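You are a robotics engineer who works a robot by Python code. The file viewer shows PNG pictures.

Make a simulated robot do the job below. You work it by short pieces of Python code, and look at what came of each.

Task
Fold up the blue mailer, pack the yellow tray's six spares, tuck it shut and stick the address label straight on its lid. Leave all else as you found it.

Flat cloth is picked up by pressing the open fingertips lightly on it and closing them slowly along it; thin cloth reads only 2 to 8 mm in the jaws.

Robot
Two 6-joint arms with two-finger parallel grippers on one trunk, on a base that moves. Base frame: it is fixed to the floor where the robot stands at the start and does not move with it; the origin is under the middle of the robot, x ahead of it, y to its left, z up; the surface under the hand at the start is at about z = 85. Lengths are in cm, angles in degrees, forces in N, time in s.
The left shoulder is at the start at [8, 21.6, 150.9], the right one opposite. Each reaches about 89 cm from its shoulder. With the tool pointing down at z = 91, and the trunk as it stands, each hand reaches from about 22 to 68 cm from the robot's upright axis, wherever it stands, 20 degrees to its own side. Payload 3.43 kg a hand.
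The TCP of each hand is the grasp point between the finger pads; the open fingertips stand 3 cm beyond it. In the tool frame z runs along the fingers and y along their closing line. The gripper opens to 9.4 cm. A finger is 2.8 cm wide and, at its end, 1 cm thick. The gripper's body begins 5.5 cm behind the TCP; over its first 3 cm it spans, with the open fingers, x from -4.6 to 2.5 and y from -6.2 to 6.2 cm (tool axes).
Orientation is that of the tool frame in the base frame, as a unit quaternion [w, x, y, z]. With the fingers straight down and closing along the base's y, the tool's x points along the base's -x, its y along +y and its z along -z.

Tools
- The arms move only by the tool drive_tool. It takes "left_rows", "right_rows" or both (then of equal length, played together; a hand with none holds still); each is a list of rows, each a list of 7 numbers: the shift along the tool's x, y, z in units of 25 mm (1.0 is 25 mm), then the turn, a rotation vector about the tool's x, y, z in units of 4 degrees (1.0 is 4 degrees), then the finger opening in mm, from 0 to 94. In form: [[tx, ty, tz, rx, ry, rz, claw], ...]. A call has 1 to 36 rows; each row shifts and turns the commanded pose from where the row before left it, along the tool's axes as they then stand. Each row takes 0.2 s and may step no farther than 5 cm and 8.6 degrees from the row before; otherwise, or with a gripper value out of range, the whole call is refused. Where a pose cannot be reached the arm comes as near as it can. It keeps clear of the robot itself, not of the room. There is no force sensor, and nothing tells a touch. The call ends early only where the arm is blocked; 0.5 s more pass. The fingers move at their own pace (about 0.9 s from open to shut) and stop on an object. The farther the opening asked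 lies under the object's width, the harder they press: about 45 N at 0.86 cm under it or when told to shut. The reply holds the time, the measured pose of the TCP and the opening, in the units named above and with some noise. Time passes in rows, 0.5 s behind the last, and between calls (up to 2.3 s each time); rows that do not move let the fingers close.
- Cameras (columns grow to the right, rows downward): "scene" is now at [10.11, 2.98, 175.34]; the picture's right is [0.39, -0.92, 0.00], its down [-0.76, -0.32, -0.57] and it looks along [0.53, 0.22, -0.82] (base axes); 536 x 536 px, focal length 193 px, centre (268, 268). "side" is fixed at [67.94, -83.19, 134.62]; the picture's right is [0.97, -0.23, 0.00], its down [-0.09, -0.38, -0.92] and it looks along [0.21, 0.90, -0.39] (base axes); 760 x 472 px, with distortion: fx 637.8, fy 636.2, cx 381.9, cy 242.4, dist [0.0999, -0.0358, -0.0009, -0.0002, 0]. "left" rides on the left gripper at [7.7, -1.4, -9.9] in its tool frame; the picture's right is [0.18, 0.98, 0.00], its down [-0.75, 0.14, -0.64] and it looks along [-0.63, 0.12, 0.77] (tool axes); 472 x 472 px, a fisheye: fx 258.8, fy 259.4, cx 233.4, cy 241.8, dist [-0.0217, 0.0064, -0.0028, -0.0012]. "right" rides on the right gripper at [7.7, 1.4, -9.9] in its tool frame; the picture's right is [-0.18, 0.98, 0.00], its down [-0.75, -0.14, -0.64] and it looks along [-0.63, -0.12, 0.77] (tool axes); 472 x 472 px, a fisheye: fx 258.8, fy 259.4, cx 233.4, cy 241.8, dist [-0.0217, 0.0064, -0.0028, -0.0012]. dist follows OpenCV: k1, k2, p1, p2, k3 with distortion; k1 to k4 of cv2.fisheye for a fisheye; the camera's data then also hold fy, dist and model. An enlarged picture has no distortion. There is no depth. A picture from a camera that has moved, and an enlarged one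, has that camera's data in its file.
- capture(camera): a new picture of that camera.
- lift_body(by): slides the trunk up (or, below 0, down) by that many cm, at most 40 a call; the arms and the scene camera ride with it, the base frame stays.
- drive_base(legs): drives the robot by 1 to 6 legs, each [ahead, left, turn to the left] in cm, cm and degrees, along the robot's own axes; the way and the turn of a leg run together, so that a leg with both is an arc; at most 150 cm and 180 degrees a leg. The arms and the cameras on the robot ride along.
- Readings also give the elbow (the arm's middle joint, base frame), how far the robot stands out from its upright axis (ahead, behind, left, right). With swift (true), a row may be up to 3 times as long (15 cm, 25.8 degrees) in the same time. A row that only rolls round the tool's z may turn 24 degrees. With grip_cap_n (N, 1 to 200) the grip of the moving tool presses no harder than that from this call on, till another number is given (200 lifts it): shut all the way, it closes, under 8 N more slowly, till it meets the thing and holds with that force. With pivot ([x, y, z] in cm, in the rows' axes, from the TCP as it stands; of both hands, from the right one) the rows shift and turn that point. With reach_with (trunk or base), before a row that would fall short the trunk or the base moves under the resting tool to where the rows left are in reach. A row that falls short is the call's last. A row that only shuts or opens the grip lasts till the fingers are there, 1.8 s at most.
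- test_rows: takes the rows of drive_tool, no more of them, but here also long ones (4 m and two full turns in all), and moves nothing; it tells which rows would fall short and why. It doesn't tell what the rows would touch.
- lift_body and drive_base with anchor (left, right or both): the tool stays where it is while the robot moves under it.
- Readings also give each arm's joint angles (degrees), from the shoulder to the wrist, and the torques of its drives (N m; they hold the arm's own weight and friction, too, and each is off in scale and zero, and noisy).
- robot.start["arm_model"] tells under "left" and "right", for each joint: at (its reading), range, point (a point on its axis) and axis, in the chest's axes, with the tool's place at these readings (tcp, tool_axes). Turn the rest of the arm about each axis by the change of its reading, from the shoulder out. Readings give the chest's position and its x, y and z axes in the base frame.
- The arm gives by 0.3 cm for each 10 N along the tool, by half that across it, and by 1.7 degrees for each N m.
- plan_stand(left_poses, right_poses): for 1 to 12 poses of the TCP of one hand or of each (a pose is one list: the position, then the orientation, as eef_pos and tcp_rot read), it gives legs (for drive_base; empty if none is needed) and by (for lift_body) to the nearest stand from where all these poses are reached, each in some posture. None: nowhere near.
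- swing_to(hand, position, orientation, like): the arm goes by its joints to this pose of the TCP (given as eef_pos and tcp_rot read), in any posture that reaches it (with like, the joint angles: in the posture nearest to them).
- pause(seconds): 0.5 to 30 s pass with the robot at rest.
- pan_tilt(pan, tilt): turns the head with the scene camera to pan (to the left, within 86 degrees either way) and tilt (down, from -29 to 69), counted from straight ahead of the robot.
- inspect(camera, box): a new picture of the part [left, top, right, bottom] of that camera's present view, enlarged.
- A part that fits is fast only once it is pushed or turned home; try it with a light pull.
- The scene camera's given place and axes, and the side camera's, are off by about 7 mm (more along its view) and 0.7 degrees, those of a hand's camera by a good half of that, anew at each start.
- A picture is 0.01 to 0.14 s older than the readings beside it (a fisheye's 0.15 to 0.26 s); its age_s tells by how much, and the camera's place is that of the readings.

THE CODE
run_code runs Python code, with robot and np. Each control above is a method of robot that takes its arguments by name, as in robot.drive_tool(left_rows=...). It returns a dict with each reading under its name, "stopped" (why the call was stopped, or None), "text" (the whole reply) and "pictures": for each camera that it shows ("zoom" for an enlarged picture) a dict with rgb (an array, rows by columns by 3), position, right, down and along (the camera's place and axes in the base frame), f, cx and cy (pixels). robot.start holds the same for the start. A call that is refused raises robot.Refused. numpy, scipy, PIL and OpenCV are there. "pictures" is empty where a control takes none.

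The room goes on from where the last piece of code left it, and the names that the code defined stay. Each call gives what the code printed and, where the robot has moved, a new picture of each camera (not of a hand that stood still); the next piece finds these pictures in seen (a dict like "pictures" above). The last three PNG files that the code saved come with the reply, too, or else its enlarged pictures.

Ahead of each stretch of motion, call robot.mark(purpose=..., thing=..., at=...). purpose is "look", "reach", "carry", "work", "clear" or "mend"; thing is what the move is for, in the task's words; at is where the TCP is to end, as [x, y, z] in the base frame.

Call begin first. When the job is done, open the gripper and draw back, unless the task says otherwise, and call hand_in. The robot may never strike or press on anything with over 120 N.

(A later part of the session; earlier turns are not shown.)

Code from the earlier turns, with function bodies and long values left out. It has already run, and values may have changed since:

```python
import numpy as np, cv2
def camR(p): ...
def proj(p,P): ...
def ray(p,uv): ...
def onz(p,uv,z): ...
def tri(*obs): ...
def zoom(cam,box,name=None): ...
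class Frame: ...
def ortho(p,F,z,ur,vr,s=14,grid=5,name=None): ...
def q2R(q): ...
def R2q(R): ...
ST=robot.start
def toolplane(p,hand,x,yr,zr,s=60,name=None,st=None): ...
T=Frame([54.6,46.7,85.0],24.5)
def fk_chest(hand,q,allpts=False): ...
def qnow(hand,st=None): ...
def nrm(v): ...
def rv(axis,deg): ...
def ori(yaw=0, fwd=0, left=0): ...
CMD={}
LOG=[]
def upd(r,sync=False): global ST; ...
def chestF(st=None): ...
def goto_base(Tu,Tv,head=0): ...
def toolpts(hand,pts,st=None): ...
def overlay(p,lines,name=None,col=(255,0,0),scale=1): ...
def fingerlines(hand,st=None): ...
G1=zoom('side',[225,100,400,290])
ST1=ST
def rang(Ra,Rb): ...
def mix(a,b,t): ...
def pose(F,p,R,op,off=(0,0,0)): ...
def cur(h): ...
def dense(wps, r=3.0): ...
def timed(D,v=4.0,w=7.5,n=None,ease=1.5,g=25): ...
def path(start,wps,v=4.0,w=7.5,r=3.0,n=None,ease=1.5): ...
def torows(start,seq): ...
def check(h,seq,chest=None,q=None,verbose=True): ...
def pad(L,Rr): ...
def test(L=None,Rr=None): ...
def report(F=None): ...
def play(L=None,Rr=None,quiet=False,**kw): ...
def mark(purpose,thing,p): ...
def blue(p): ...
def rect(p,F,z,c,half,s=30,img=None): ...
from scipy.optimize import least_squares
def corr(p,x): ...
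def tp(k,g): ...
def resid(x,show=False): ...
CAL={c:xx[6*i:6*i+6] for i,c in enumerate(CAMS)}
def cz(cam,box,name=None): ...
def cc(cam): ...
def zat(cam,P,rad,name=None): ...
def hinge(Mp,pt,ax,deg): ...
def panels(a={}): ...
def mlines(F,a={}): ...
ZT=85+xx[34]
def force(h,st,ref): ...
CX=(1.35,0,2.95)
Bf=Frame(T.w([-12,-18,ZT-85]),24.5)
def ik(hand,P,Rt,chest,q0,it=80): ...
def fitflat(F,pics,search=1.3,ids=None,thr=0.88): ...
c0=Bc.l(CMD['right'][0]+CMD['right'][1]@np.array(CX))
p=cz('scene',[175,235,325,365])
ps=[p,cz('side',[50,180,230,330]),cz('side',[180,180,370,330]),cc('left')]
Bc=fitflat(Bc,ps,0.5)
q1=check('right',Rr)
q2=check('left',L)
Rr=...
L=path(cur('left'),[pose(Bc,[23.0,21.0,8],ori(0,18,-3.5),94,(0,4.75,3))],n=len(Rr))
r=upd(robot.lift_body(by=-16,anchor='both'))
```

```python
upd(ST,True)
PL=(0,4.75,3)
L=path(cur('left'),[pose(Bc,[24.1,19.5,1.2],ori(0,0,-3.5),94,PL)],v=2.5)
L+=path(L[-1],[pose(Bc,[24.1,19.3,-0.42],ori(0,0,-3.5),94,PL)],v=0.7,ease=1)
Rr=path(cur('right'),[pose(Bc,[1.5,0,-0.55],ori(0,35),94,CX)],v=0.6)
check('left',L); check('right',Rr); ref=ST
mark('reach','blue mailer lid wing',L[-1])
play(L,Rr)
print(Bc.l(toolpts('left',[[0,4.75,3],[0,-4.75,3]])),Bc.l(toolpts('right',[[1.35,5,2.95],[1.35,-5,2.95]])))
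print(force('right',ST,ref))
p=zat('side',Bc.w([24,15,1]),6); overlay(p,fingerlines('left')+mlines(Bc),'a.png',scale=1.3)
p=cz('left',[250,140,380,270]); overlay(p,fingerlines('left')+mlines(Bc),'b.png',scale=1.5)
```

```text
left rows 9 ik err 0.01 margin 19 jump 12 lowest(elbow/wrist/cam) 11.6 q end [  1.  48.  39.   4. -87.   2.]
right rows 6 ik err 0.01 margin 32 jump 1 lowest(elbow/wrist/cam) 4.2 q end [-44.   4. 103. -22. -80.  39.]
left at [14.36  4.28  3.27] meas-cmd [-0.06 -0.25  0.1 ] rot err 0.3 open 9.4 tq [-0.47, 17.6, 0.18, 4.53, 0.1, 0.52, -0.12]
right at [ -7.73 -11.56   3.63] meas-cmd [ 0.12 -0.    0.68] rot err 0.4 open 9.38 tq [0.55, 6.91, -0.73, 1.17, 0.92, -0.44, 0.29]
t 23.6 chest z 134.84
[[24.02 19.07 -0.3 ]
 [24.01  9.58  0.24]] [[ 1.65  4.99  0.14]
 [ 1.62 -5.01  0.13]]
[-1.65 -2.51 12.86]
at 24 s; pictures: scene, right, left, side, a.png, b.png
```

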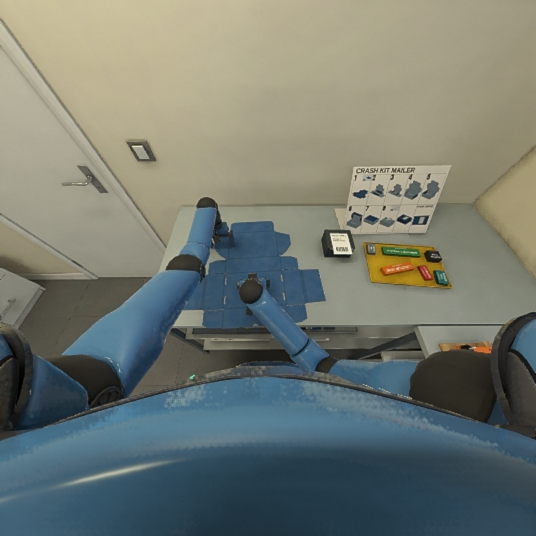

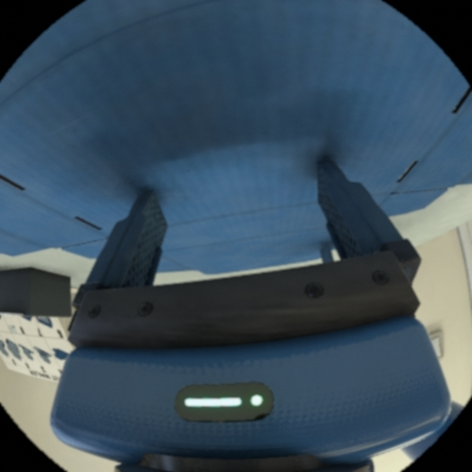

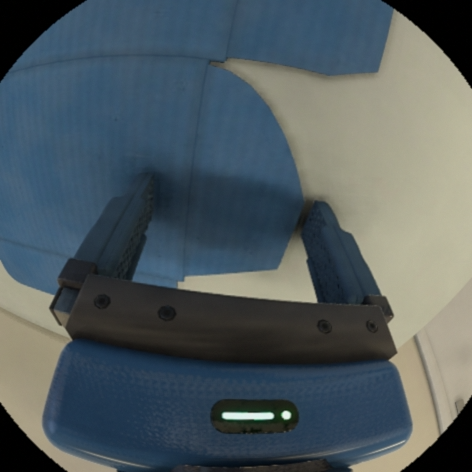

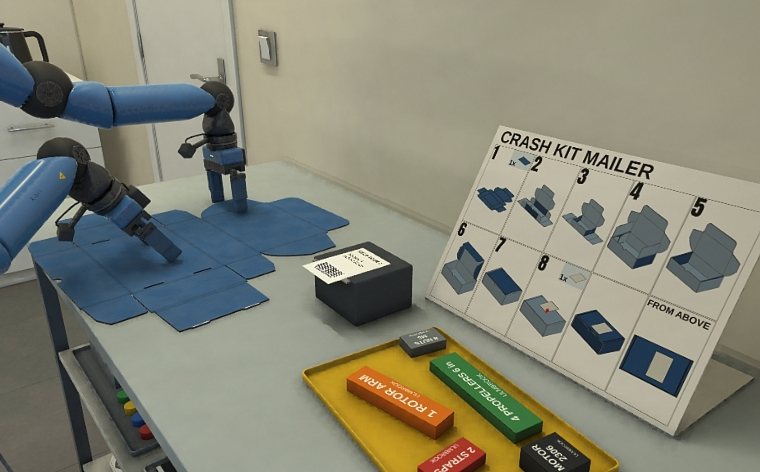

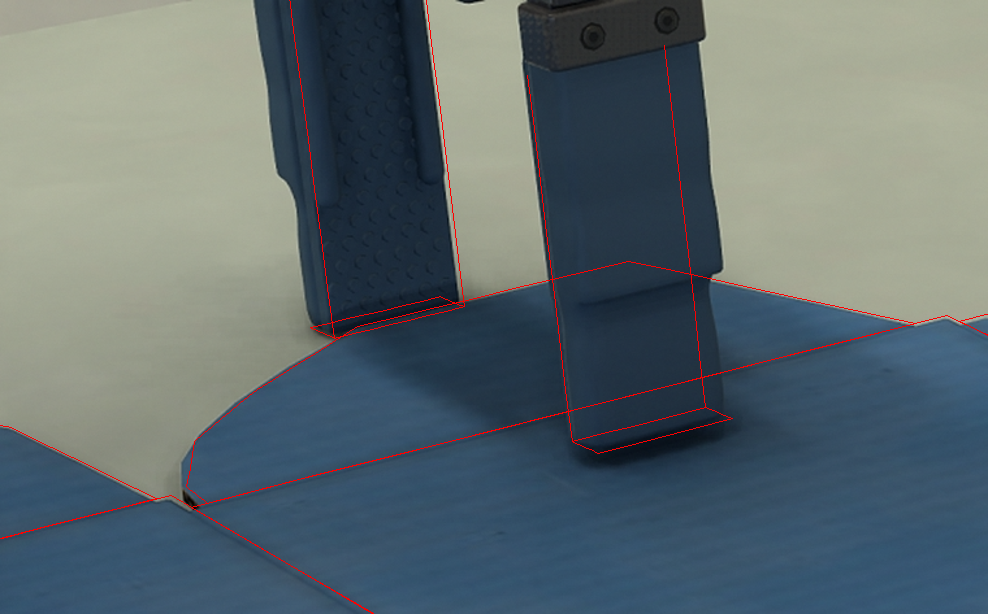

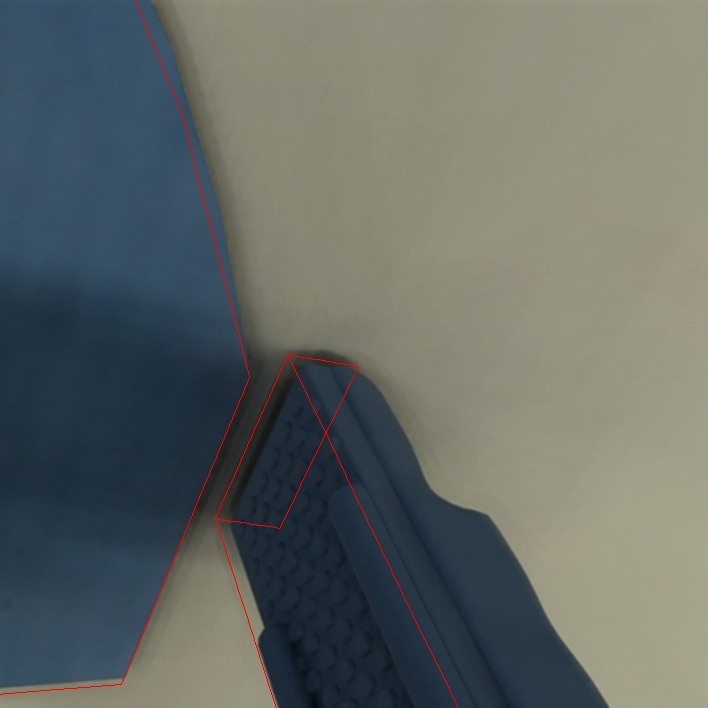

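```python
o=ori(0,0,-3.5)
L=path(cur('left'),[pose(Bc,[24.1,18.6,-0.52],o,94,PL),pose(Bc,[24.68,17.8,-0.5],o,94,PL)],v=0.6,r=0.2,ease=0.8)
for ph in (2,6,12,20,29,38,47,55,61,65):
    d=0.2*min(ph/25,1); a=np.radians(ph)
    L.append(pose(Bc,[24.68+0.7*d,11.7-0.75-d+6.85*np.cos(a),-0.28+6.85*np.sin(a)],o,94,PL))
check('left',L)
mark('work','blue mailer lid wing',L[-1])
play(L,None)
p=zat('side',Bc.w([22,12,3]),9); overlay(p,mlines(Bc),'a.png',scale=1.3)
```

```text
left rows 14 ik err 0.01 margin 19 jump 3 lowest(elbow/wrist/cam) 11.5 q end [ -4.  51.  45.   3. -96.   8.]
left at [15.3  -1.2   9.28] meas-cmd [-0.18 -0.13 -0.24] rot err 0.4 open 9.4 tq [0.4, 18.75, -0.28, 5.23, 0.21, 0.05, -0.11]
right at [ -7.76 -11.54   3.63] meas-cmd [0.09 0.02 0.68] rot err 1.0 open 9.38 tq [0.79, 6.34, -0.9, 1.59, 0.89, -0.39, -0.03]
t 27.5 chest z 134.84
at 28 s; pictures: scene, left, side, a.png
```

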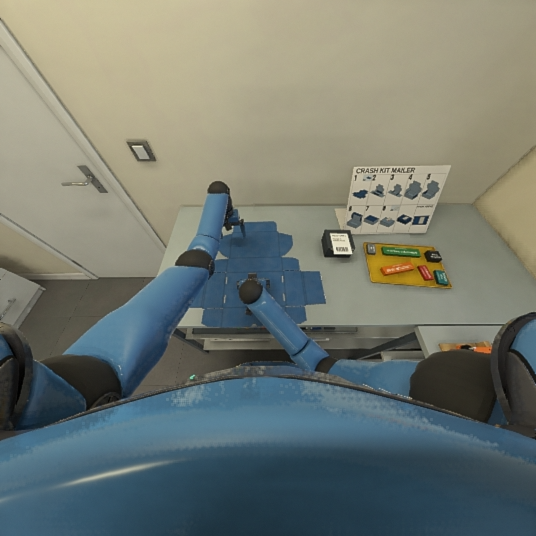

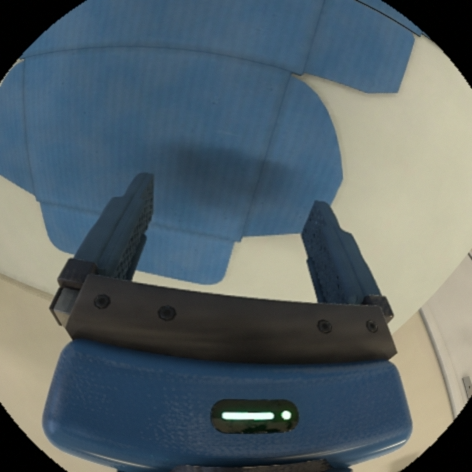

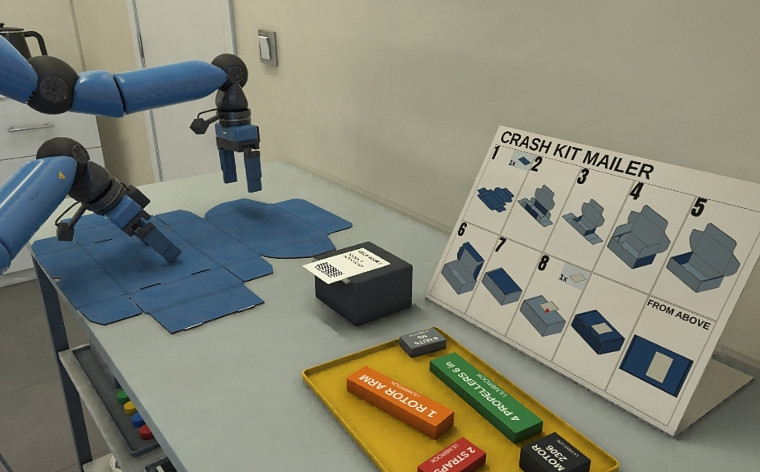

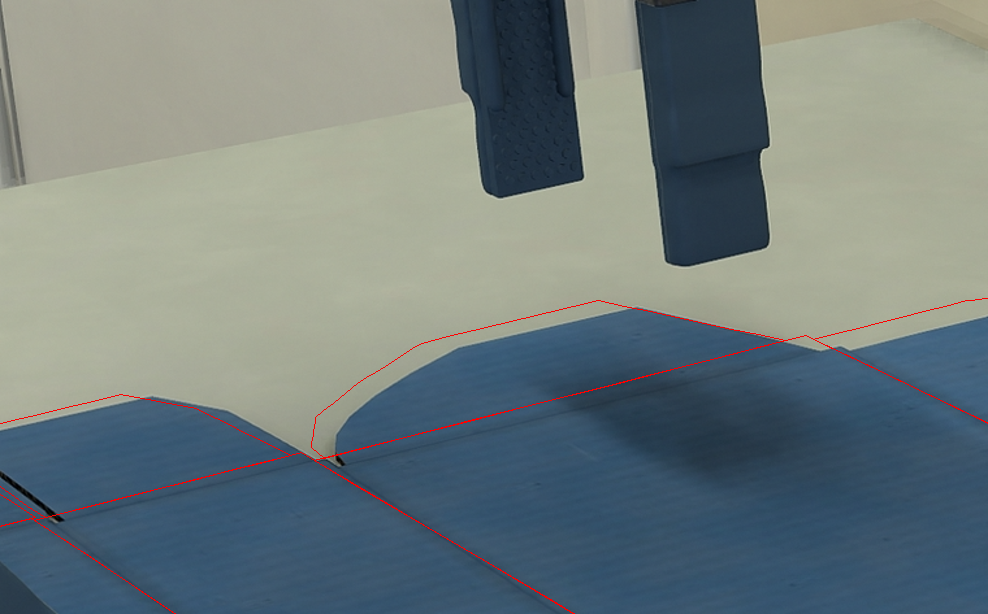

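```python
ps=[cz('scene',[175,210,335,345]),cz('side',[30,180,210,340]),cz('side',[180,180,370,340]),cc('left')]
Bold=Bc
Bc=fitflat(Frame(Bc.o,Bc.deg-3),ps); Bc=fitflat(Bc,ps,0.5)
print('wing edge in old frame',Bold.l(Bc.w([24.1,18.55,0])),'hold',Bold.l(Bc.w([1.5,0,0])))
p=zat('side',Bc.w([22,14,1]),6); overlay(p,mlines(Bc),'a.png',scale=1.3)
overlay(ps[-1],mlines(Bc),'b.png',scale=2)
print(LOG[-1]['text'])
```

```text
n 45 median res 0.03 centre T [ -8.77 -11.71   0.31] heading 25.67
n 45 median res 0.03 centre T [ -8.77 -11.71   0.31] heading 25.68
wing edge in old frame [24.79 17.5   0.  ] hold [ 1.48 -0.16  0.  ]
time: 27.5
left_eef_pos: [69.02, 51.95, 94.28]
left_tcp_rot: [0.006, -0.238, 0.971, -0.028]
left_opening: 9.4
left_joint angles: [-4.5, 50.7, 0.0, 45.8, 3.2, -96.2, 7.8]
left_joint torques: [0.4, 18.75, -0.28, 5.23, 0.21, 0.05, -0.11]
left_elbow: [38.64, 42.04, 115.13]
right_eef_pos: [52.33, 32.98, 88.63]
right_tcp_rot: [0.296, -0.222, 0.926, 0.071]
right_opening: 9.38
right_joint angles: [-44.1, 4.4, 0.0, 103.5, -22.9, -80.7, 39.9]
right_joint torques: [0.79, 6.34, -0.9, 1.59, 0.89, -0.39, -0.03]
right_elbow: [30.56, -1.73, 98.94]
left joints allow a turn about the tool's z of: [180.0, -160.0]
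trunk travel left (down, up): [-68.0, 16.0]
robot x, y, heading: [11.75, 8.49, 24.5]
stands out: [74.8, 39.7, 38.1, 35.4]
chest position: [11.64, 8.5, 134.84]
chest axes: [[0.9091, 0.4165, 0.0009], [-0.4165, 0.9091, 0.0003], [-0.0007, -0.0007, 1.0]]
head pan, tilt: [0.0, 58.0]
at 28 s; pictures: a.png, b.png
```

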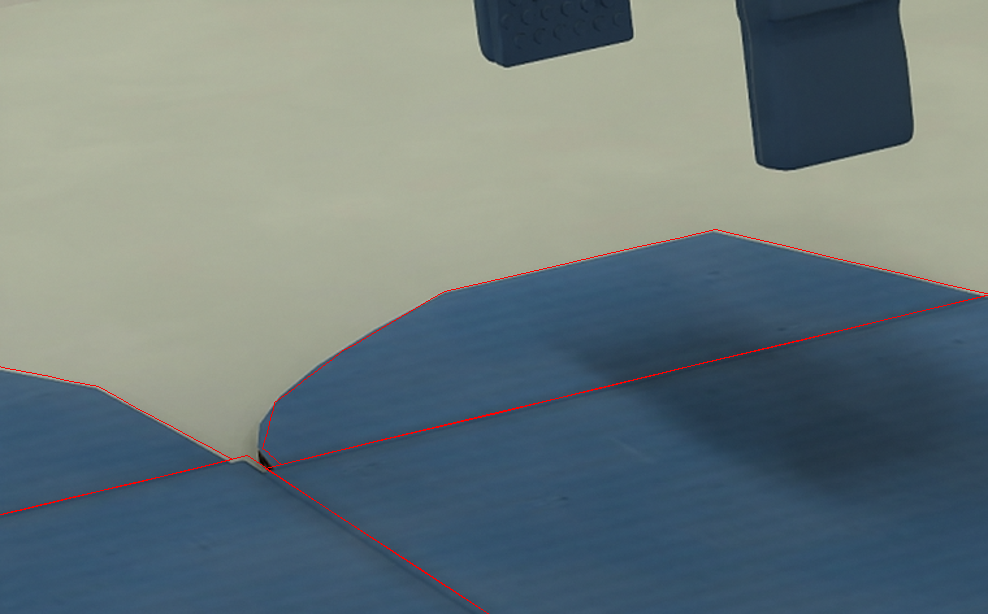

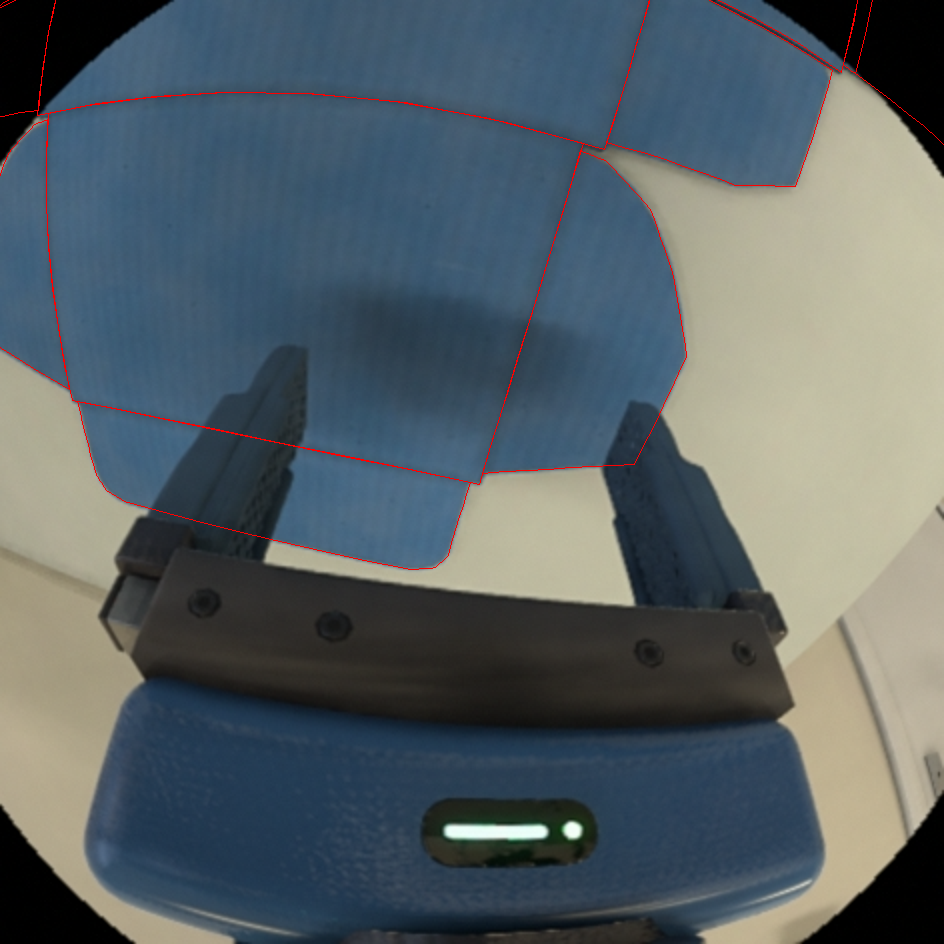

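```python
o=ori(0,0,-3.5)
L=path(cur('left'),[pose(Bc,[24.1,19.6,1.6],o,94,PL),pose(Bc,[24.1,19.3,-0.42],o,94,PL)],v=2.2,r=1.2)
Rr=path(cur('right'),[(CMD['right'][0]+[0,0,-1.0],CMD['right'][1],94)],n=len(L))
mark('mend','blue mailer lid wing',L[-1])
play(L,Rr); print(force('right',ST,ref))
print(Bc.l(toolpts('left',[[0,4.75,3],[0,-4.75,3]])))
```

```text
left at [14.79  3.32  3.35] meas-cmd [-0.24 -0.21  0.18] rot err 0.6 open 9.4 tq [-0.45, 17.06, -0.25, 3.9, 0.05, -0.42, -0.08]
right at [ -7.98 -11.64   3.41] meas-cmd [-0.13 -0.08  1.46] rot err 1.7 open 9.38 tq [0.64, -2.16, -0.74, -6.53, 2.45, -2.08, 0.12]
t 29.0 chest z 134.82
[-3.31 -2.95 31.94]
[[23.87 19.13 -0.2 ]
 [23.89  9.64  0.3 ]]
at 29 s; pictures: scene, left, side
```

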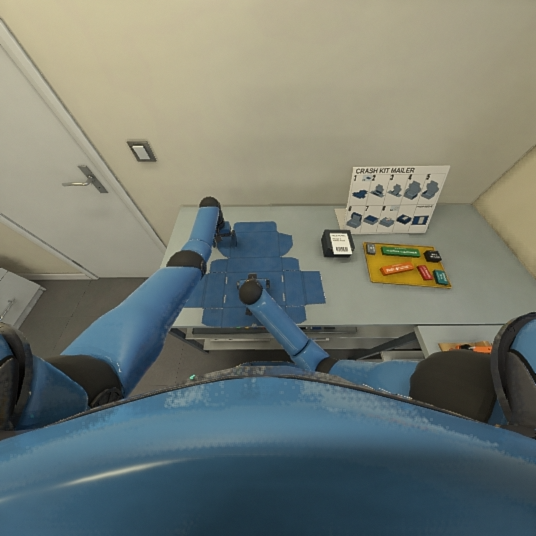

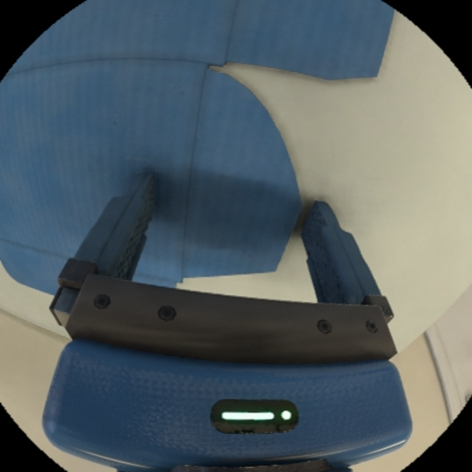

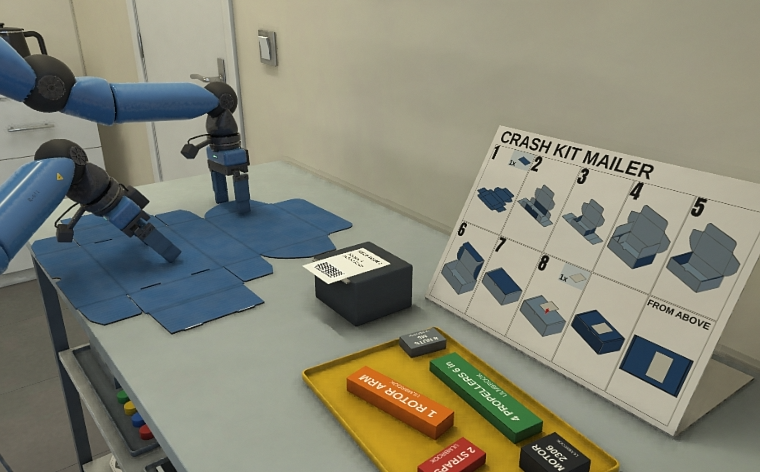

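```python
refL=ST
L=path(cur('left'),[pose(Bc,[24.1,18.65,-0.62],o,94,PL),pose(Bc,[24.45,18.15,-0.6],o,94,PL)],v=0.6,r=0.2,ease=0.8)
mark('work','blue mailer lid wing',L[-1])
play(L,None); print(force('left',ST,refL)@T.R, force('right',ST,ref)@T.R)
print(Bc.l(toolpts('left',[[0,4.75,3],[0,-4.75,3]])))
p=cz('left',[270,175,350,255],'a.png')
```

```text
left at [14.87  2.73  3.15] meas-cmd [-0.53  0.35  0.16] rot err 1.5 open 9.4 tq [-5.27, 18.88, 0.02, 5.4, 3.1, 1.53, -0.23]
right at [ -7.98 -11.63   3.41] meas-cmd [-0.13 -0.07  1.46] rot err 1.7 open 9.38 tq [-2.08, -1.71, -0.86, -5.98, 3.47, -1.61, 0.03]
t 30.0 chest z 134.85
[-2.78 13.37  3.47] [-3.65 -6.56 31.09]
[[23.89 18.59 -0.33]
 [23.95  9.1   0.02]]
at 30 s; pictures: scene, left, side, a.png
```

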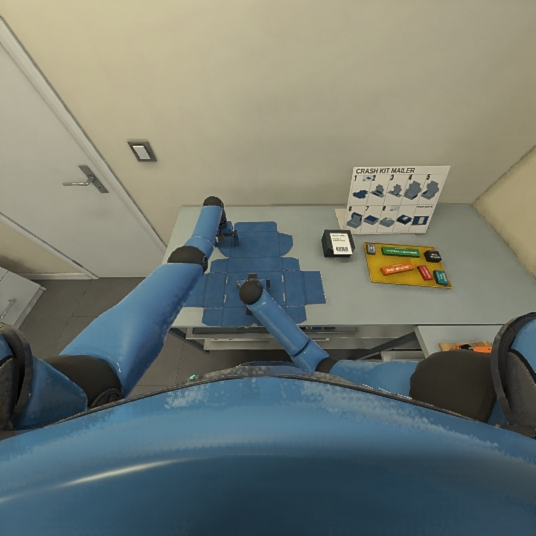

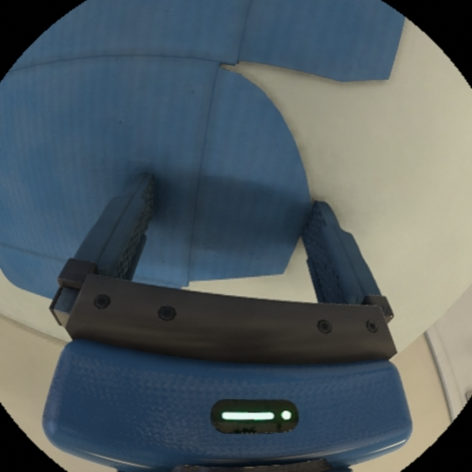

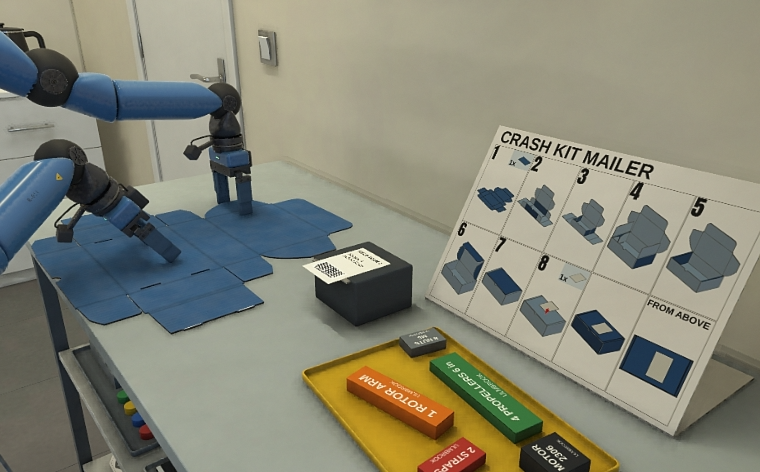

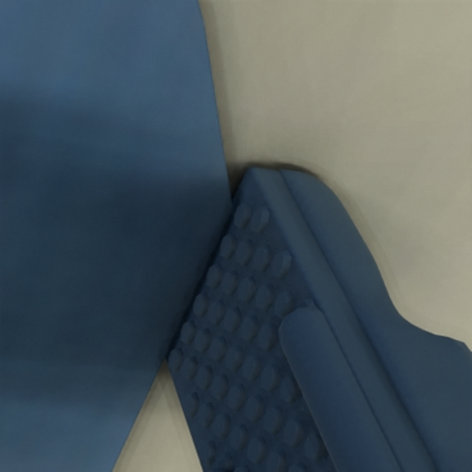

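```python
def wingP(ph,d,dz=-0.3): a=np.radians(ph); return [24.45,11.7-d+6.85*np.cos(a),dz+6.85*np.sin(a)]
L=[pose(Bc,wingP(ph,0.42+0.15*ph/30),o,94,PL) for ph in (1,5,11,18,25,30)]
mark('work','blue mailer lid wing',L[-1])
play(L,None); print(force('left',ST,refL)@T.R, force('right',ST,ref)@T.R)
print(Bc.l(toolpts('left',[[0,4.75,3],[0,-4.75,3]])))
p=cz('left',[250,150,370,270],'a.png')
p=zat('side',Bc.w([22,12,2]),8); overlay(p,mlines(Bc,{'wL':30}),'b.png',scale=1.3)
```

```text
STOPPED stopped in row 2 (right hand): the arm was blocked; the commanded pose is now the measured one
time: 30.7
left_eef_pos: [67.44, 55.31, 88.25]
left_tcp_rot: [0.002, -0.224, 0.974, -0.019]
left_opening: 9.39
left_joint angles: [-1.3, 52.0, 0.0, 32.6, 2.0, -84.8, 2.4]
left_joint torques: [0.6, 17.42, -0.05, 4.65, 0.27, 0.62, -0.13]
left_elbow: [38.42, 43.78, 115.3]
right_eef_pos: [52.45, 32.84, 88.71]
right_tcp_rot: [0.305, -0.217, 0.924, 0.072]
right_opening: 9.38
right_joint angles: [-44.4, 4.2, 0.0, 103.4, -24.2, -80.0, 40.9]
right_joint torques: [2.17, 10.69, -0.94, 5.0, -0.18, 0.17, 0.08]
right_elbow: [30.19, -1.62, 98.78]
left joints allow a turn about the tool's z of: [170.0, -170.0]
trunk travel left (down, up): [-68.0, 16.0]
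robot x, y, heading: [11.77, 8.48, 24.5]
stands out: [74.6, 39.7, 38.1, 35.4]
chest position: [11.85, 8.46, 134.75]
chest axes: [[0.9094, 0.416, 0.0], [-0.416, 0.9094, 0.0005], [0.0002, -0.0004, 1.0]]
head pan, tilt: [0.0, 58.0]
stopped in row 2 (right hand): the arm was blocked; the commanded pose is now the measured one
[-4.05  1.79  2.44] [-1.8   0.8   3.62]
[[24.28 18.36 -0.24]
 [24.32  8.86  0.12]]
at 31 s; pictures: scene, left, side, a.png, b.png
```

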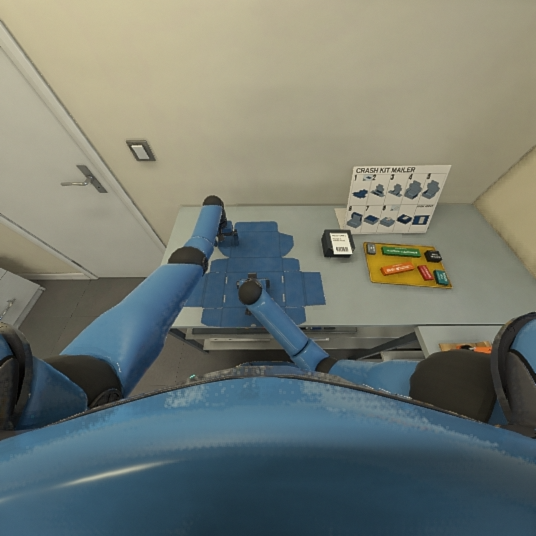

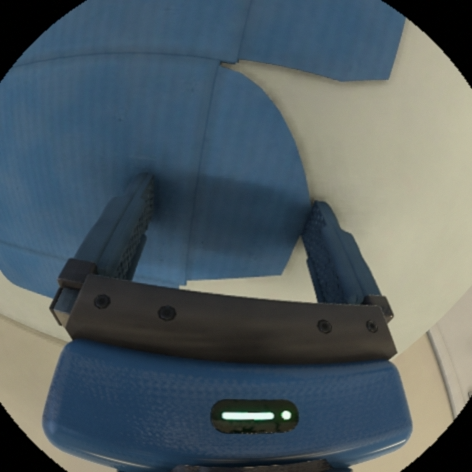

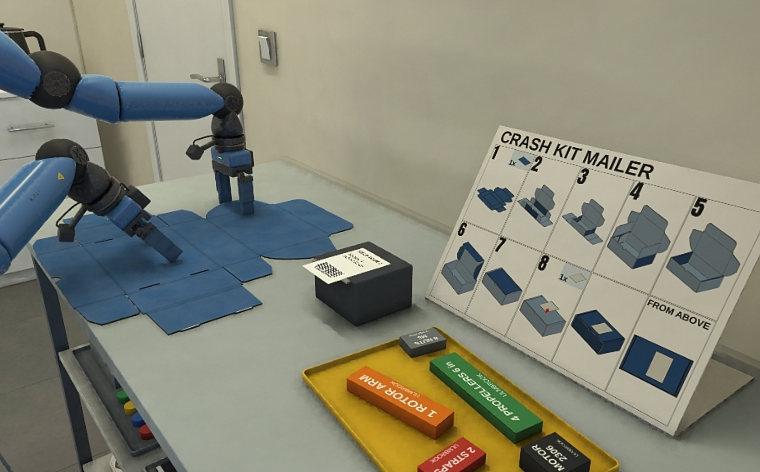

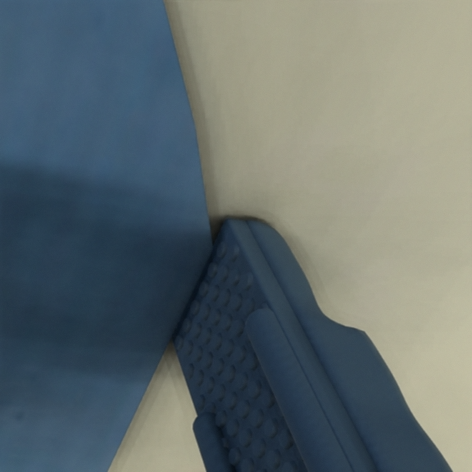

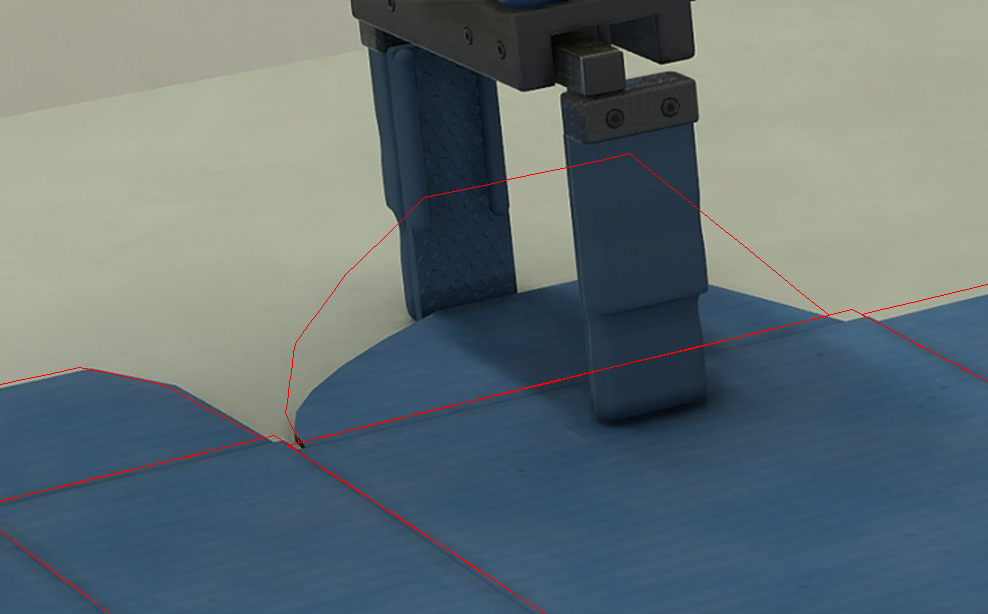

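```python
upd(ST,True)
ps=[cz('scene',[175,210,335,345]),cz('side',[30,180,210,340]),cz('side',[180,180,370,340]),cc('left')]
Bc=fitflat(Bc,ps,0.6)
print(Bc.l(toolpts('left',[[0,4.75,3],[0,-4.75,3]])),Bc.l(toolpts('right',[[1.35,5,2.95],[1.35,-5,2.95]])))
c=cur('right'); Rr=path(c,[(c[0]+[0,0,-1.1],c[1],94)],v=0.6,ease=1)
def wingP(ph,d,dz=-0.3,u=24.25): a=np.radians(ph); return [u+0.3*d,11.7-d+6.85*np.cos(a),dz+6.85*np.sin(a)]
L=[pose(Bc,[24.2,18.55,-0.42],o,94,PL)]*len(Rr)
L+=[pose(Bc,wingP(0,0.25,-0.45),o,94,PL),pose(Bc,wingP(0,0.5,-0.45),o,94,PL)]
L+=[pose(Bc,wingP(ph,0.55+0.25*ph/30),o,94,PL) for ph in (1,5,11,18,25,30)]
mark('work','blue mailer lid wing',L[-1])
play(L,Rr); print(force('left',ST,refL)@T.R, force('right',ST,ref)@T.R)
print(Bc.l(toolpts('left',[[0,4.75,3],[0,-4.75,3]])))
p=cz('left',[250,150,370,270],'a.png')
p=zat('side',Bc.w([22,12,2]),8); overlay(p,mlines(Bc,{'wL':30}),'b.png',scale=1.3)
```

```text
n 39 median res 0.04 centre T [ -8.77 -11.73   0.31] heading 24.78
[[23.98 18.75 -0.24]
 [24.17  9.26  0.12]] [[ 1.59  5.02  0.23]
 [ 1.88 -4.98  0.22]]
left at [15.36  1.13  6.83] meas-cmd [-0.3   0.46  0.11] rot err 0.9 open 9.4 tq [-4.39, 17.91, 0.1, 4.29, 2.71, -0.06, 0.0]
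right at [ -7.74 -11.72   3.66] meas-cmd [-0.03  0.    1.05] rot err 1.1 open 9.38 tq [-0.79, 1.9, -0.96, -3.25, 2.44, -1.09, 0.01]
t 33.3 chest z 134.95
[ 2.82  8.8  -0.32] [-3.86 -4.01 24.08]
[[24.23 17.34  3.29]
 [24.2   7.85  3.76]]
at 33 s; pictures: scene, left, side, a.png, b.png
```

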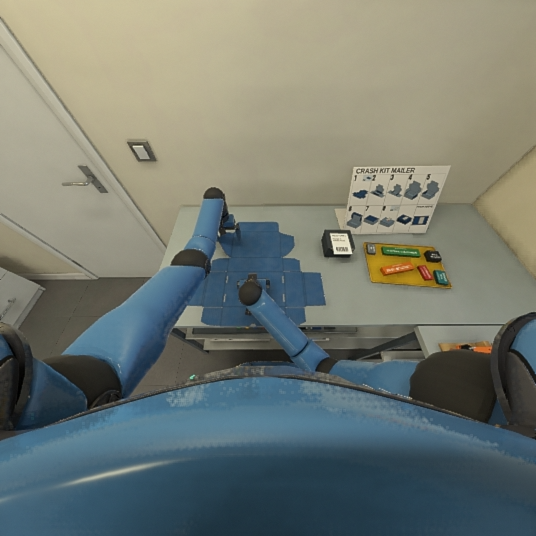

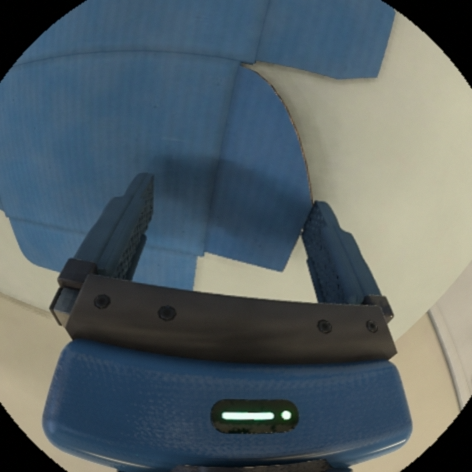

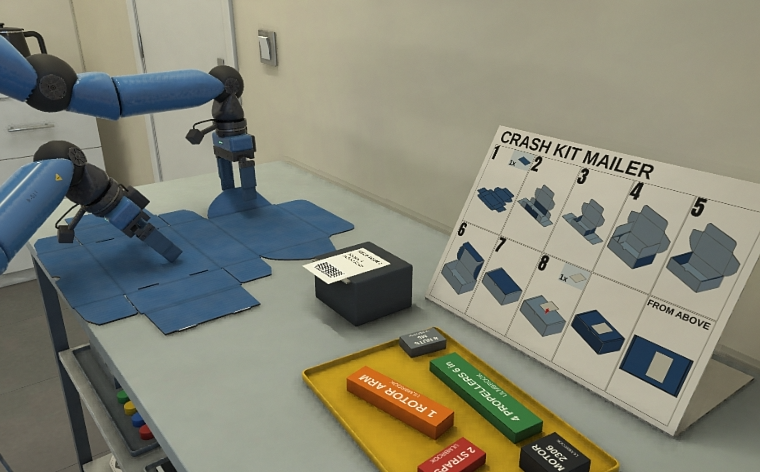

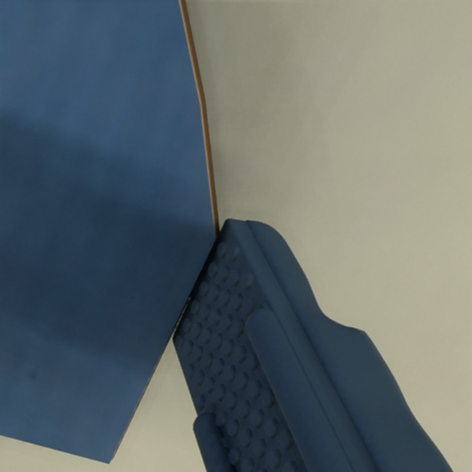

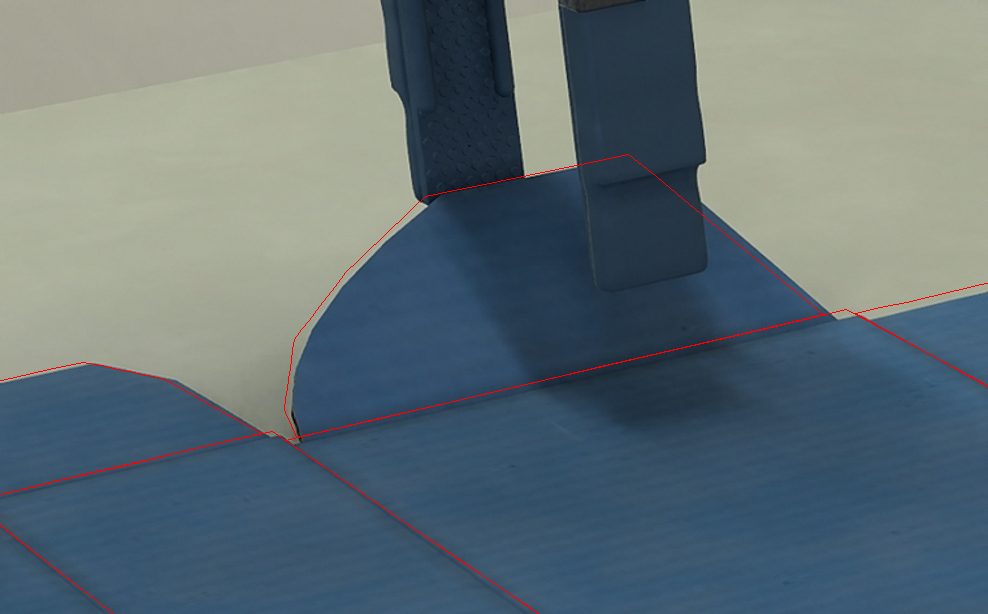

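```python
def wP(ph,r): a=np.radians(ph); return [24.45,11.33+r*np.cos(a),-0.17+r*np.sin(a)]
L=[pose(Bc,wP(ph,6.43),o,94,PL) for ph in (36,45,55,64,71,75)]
mark('work','blue mailer lid wing',L[-1])
play(L,None); print(force('left',ST,refL)@T.R, Bc.l(toolpts('left',[0,4.75,3])))
p=zat('side',Bc.w([22,12,3]),8); overlay(p,mlines(Bc,{'wL':75}),'a.png',scale=1.0)
L=path(cur('left'),[pose(Bc,wP(72,7.7),o,94,PL),pose(Bc,wP(62,8.2),ori(0,0,-10),80,(0,4.05,3))],v=1.2,r=0.5)
mark('clear','blue mailer lid wing',L[-1])
play(L,None)
p=zat('side',Bc.w([22,12,3]),8); overlay(p,mlines(Bc,{'wL':45}),'b.png',scale=1.0)
```

```text
left at [15.39 -3.09  9.61] meas-cmd [-0.25  0.08 -0.02] rot err 0.3 open 9.4 tq [-0.42, 18.48, 0.06, 4.82, 0.87, -0.05, -0.1]
right at [ -7.73 -11.72   3.66] meas-cmd [-0.02 -0.    1.05] rot err 1.2 open 9.38 tq [0.31, 1.06, -0.87, -3.1, 2.2, -1.24, -0.02]
t 34.8 chest z 134.82
[-0.34  2.4  -1.58] [24.23 13.08  6.03]
left at [15.5   0.13 10.91] meas-cmd [-0.13  0.03 -0.13] rot err 0.1 open 7.98 tq [0.53, 18.82, -0.36, 5.2, 0.36, -0.04, -0.1]
right at [ -7.73 -11.72   3.66] meas-cmd [-0.02 -0.    1.05] rot err 1.2 open 9.38 tq [0.0, 1.05, -0.88, -2.85, 2.13, -1.29, 0.0]
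t 36.8 chest z 134.82
at 37 s; pictures: scene, left, side, a.png, b.png
```

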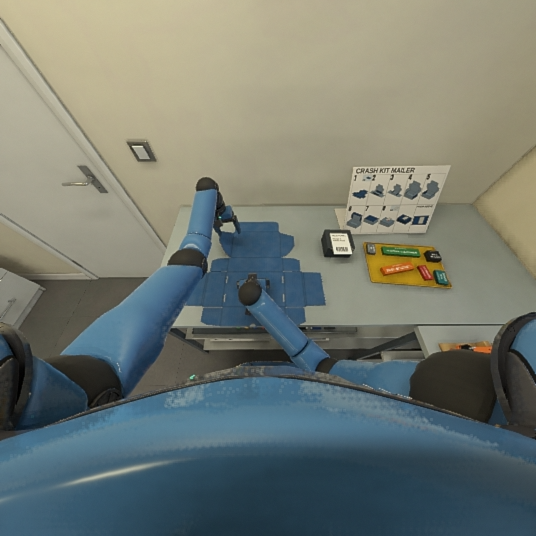

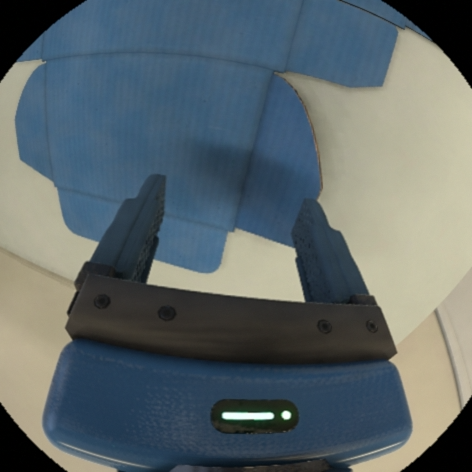

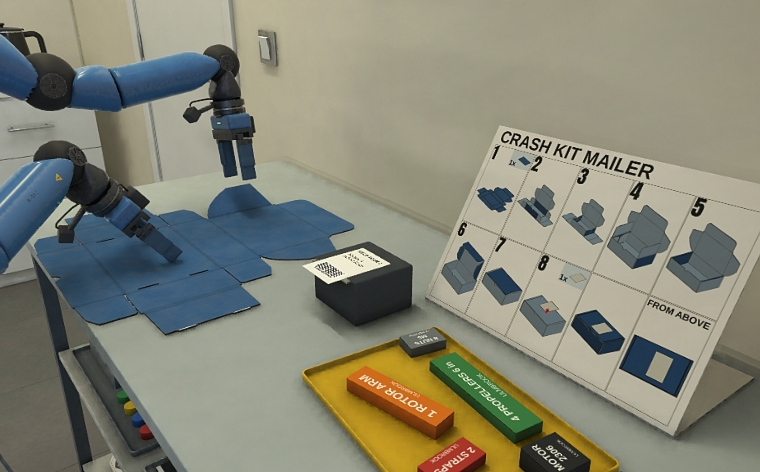

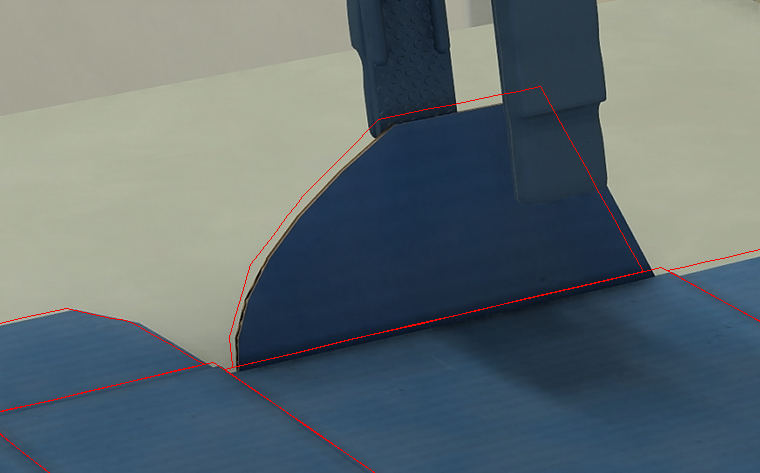

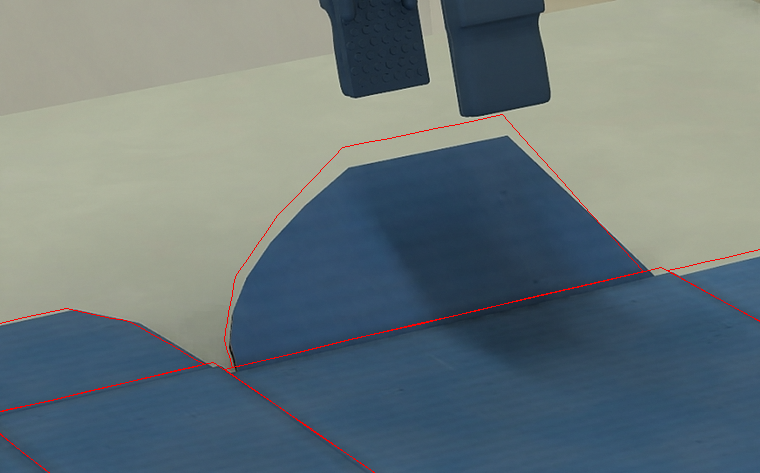

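```python
pb=p
ps=[cz('scene',[175,210,335,345]),cz('side',[30,180,210,340]),cz('side',[180,180,370,340]),cc('left')]
Bc=fitflat(Bc,ps,0.6,ids=[i for i in range(25) if i not in (17,21,23)])
def fitang(F,obs,a0,free,posefree=False):
    # obs: (pic,panel,(u,v[,z]) in the flat blank,pixel)
    def mk(x):
        a=dict(a0); a.update(zip(free,x[:len(free)]))
        G=Frame(F.w([x[-3],x[-2],0]),F.deg+x[-1]) if posefree else F
        return a,G
    def f(x):
        a,G=mk(x); o=panels(a); r=[]
        for p,k,c,uv in obs:
            P=G.w((o['M'+k]@np.array([c[0],c[1],c[2] if len(c)>2 else 0,1]))[:3]); r+=list((proj(p,P)-uv)/p['f']*np.linalg.norm(P-p['position']))
        return np.array(r)
    s=least_squares(f,[a0.get(k,0.) for k in free]+([0,0,0.] if posefree else []),loss='soft_l1',f_scale=0.15); a,G=mk(s.x)
    print({k:round(float(v),1) for k,v in a.items()},'T',T.l(G.o),'%.1f'%G.deg,'res',np.round(s.fun,2)); return a,G
A,_=fitang(Bc,[(pb,'wL',(22.9,18.55),(348,168)),(pb,'wL',(28.8,18.55),(507,136))],{'wL':40},['wL'])
overlay(ps[-1],mlines(Bc,A),'a.png',scale=2)
overlay(pb,mlines(Bc,A),'b.png',scale=1.3)
```

```text
n 42 median res 0.04 centre T [ -8.73 -11.71   0.31] heading 24.02
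{'wL': 35.3} T [ -8.73 -11.71   0.31] 24.0 res [-0.05 -0.   -0.03 -0.02]
at 37 s; pictures: a.png, b.png
```

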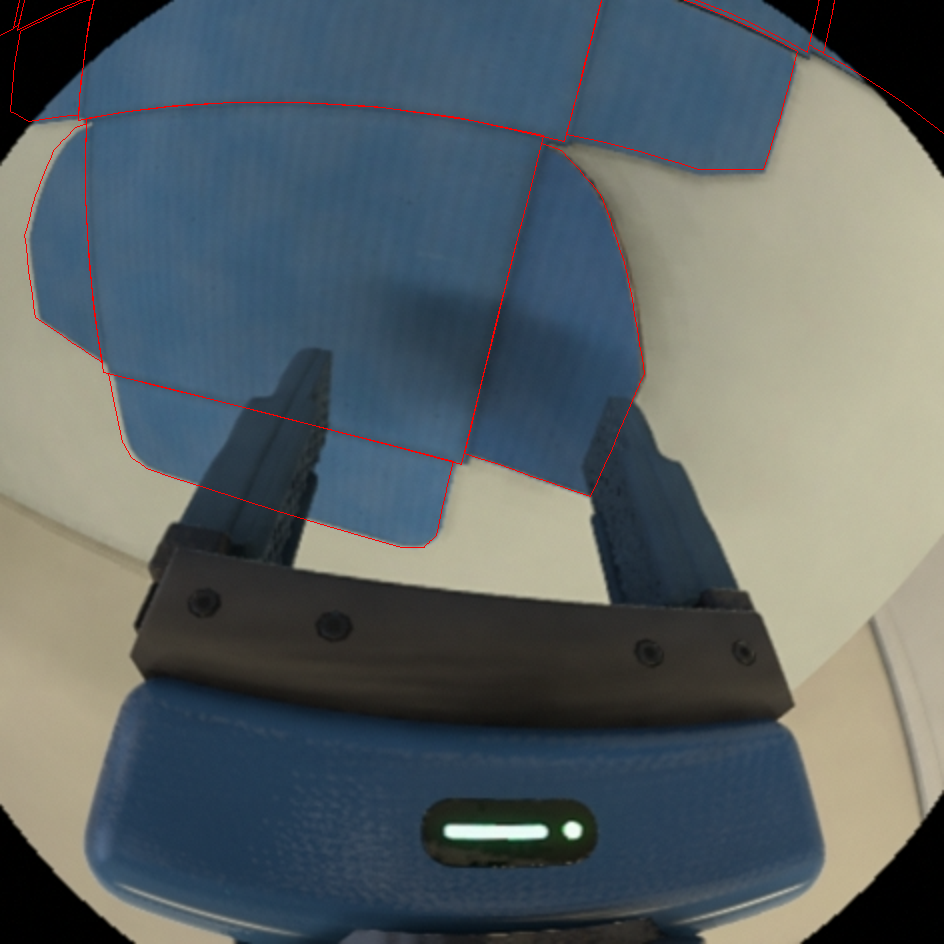

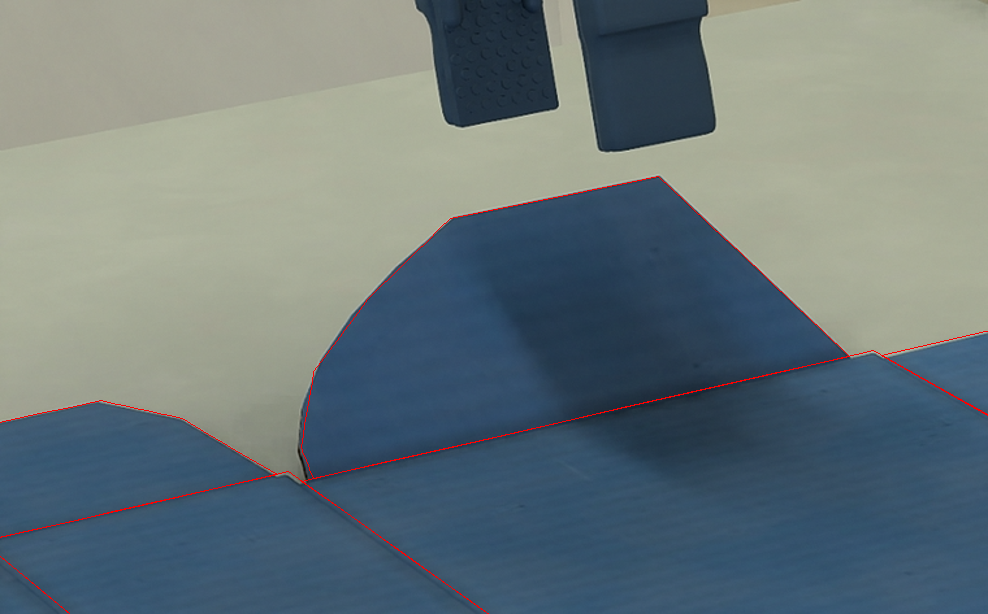

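```python
def boxpts(c,h,R=np.eye(3)):
    s=np.array([[i,j,k] for i in(-1,1) for j in(-1,1) for k in(-1,1)],float); return (s*np.array(h))@R.T+np.array(c)
EDG=[(0,1),(0,2),(0,4),(1,3),(1,5),(2,3),(2,6),(3,7),(4,5),(4,6),(5,7),(6,7)]
def handboxes(h,op):
    w=op/20+0.05; sg=1 if h=='right' else -1
    Rc=np.array([[-0.18*sg,0.98,0],[-0.75,-0.14*sg,-0.64],[-0.63,-0.12*sg,0.77]]).T; oc=np.array([7.7,1.4*sg,-9.9])
    b={'rail':((0,0,-6.6),(2.5,5.2,1.1),np.eye(3)),'house':((0,0,-9.3),(2.5,5.4,1.7),np.eye(3)),'plug':((-3.6,0,-9.3),(1.1,1.6,1.8),np.eye(3)),
       'flange':((0,0,-13),(3.6,3.6,2),np.eye(3)),'wrist':((0,0,-20),(4,4,5),np.eye(3)),'cam':(oc-Rc[:,2]*1.55,(1.4,1.4,1.45),Rc)}
    for s,n in((1,'+'),(-1,'-')):
        b['tip'+n]=((0,s*(w+0.48),1.55),(1.4,0.48,1.45),np.eye(3)); b['fin'+n]=((0,s*(w+0.72),-2.7),(1.55,0.72,2.8),np.eye(3))
    return b
def handlines(h,ps):
    out=[]
    for c,hh,R in handboxes(h,ps[2]).values():
        P=boxpts(c,hh,R)@ps[1].T+ps[0]; out+=[P[list(e)] for e in EDG]
    return out
def meas(h,st=None): st=st or ST; return (np.array(st[h+'_eef_pos']),q2R(st[h+'_tcp_rot']),st[h+'_opening']*10)
overlay(corr(G1,CAL['side']),handlines('right',meas('right',ST1)),'a.png',scale=1.5)
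p=zat('side',ST['right_eef_pos']+np.array([-5,0,7]),14); overlay(p,handlines('right',meas('right')),'b.png',scale=1.5)
```

```text
at 37 s; pictures: a.png, b.png
```

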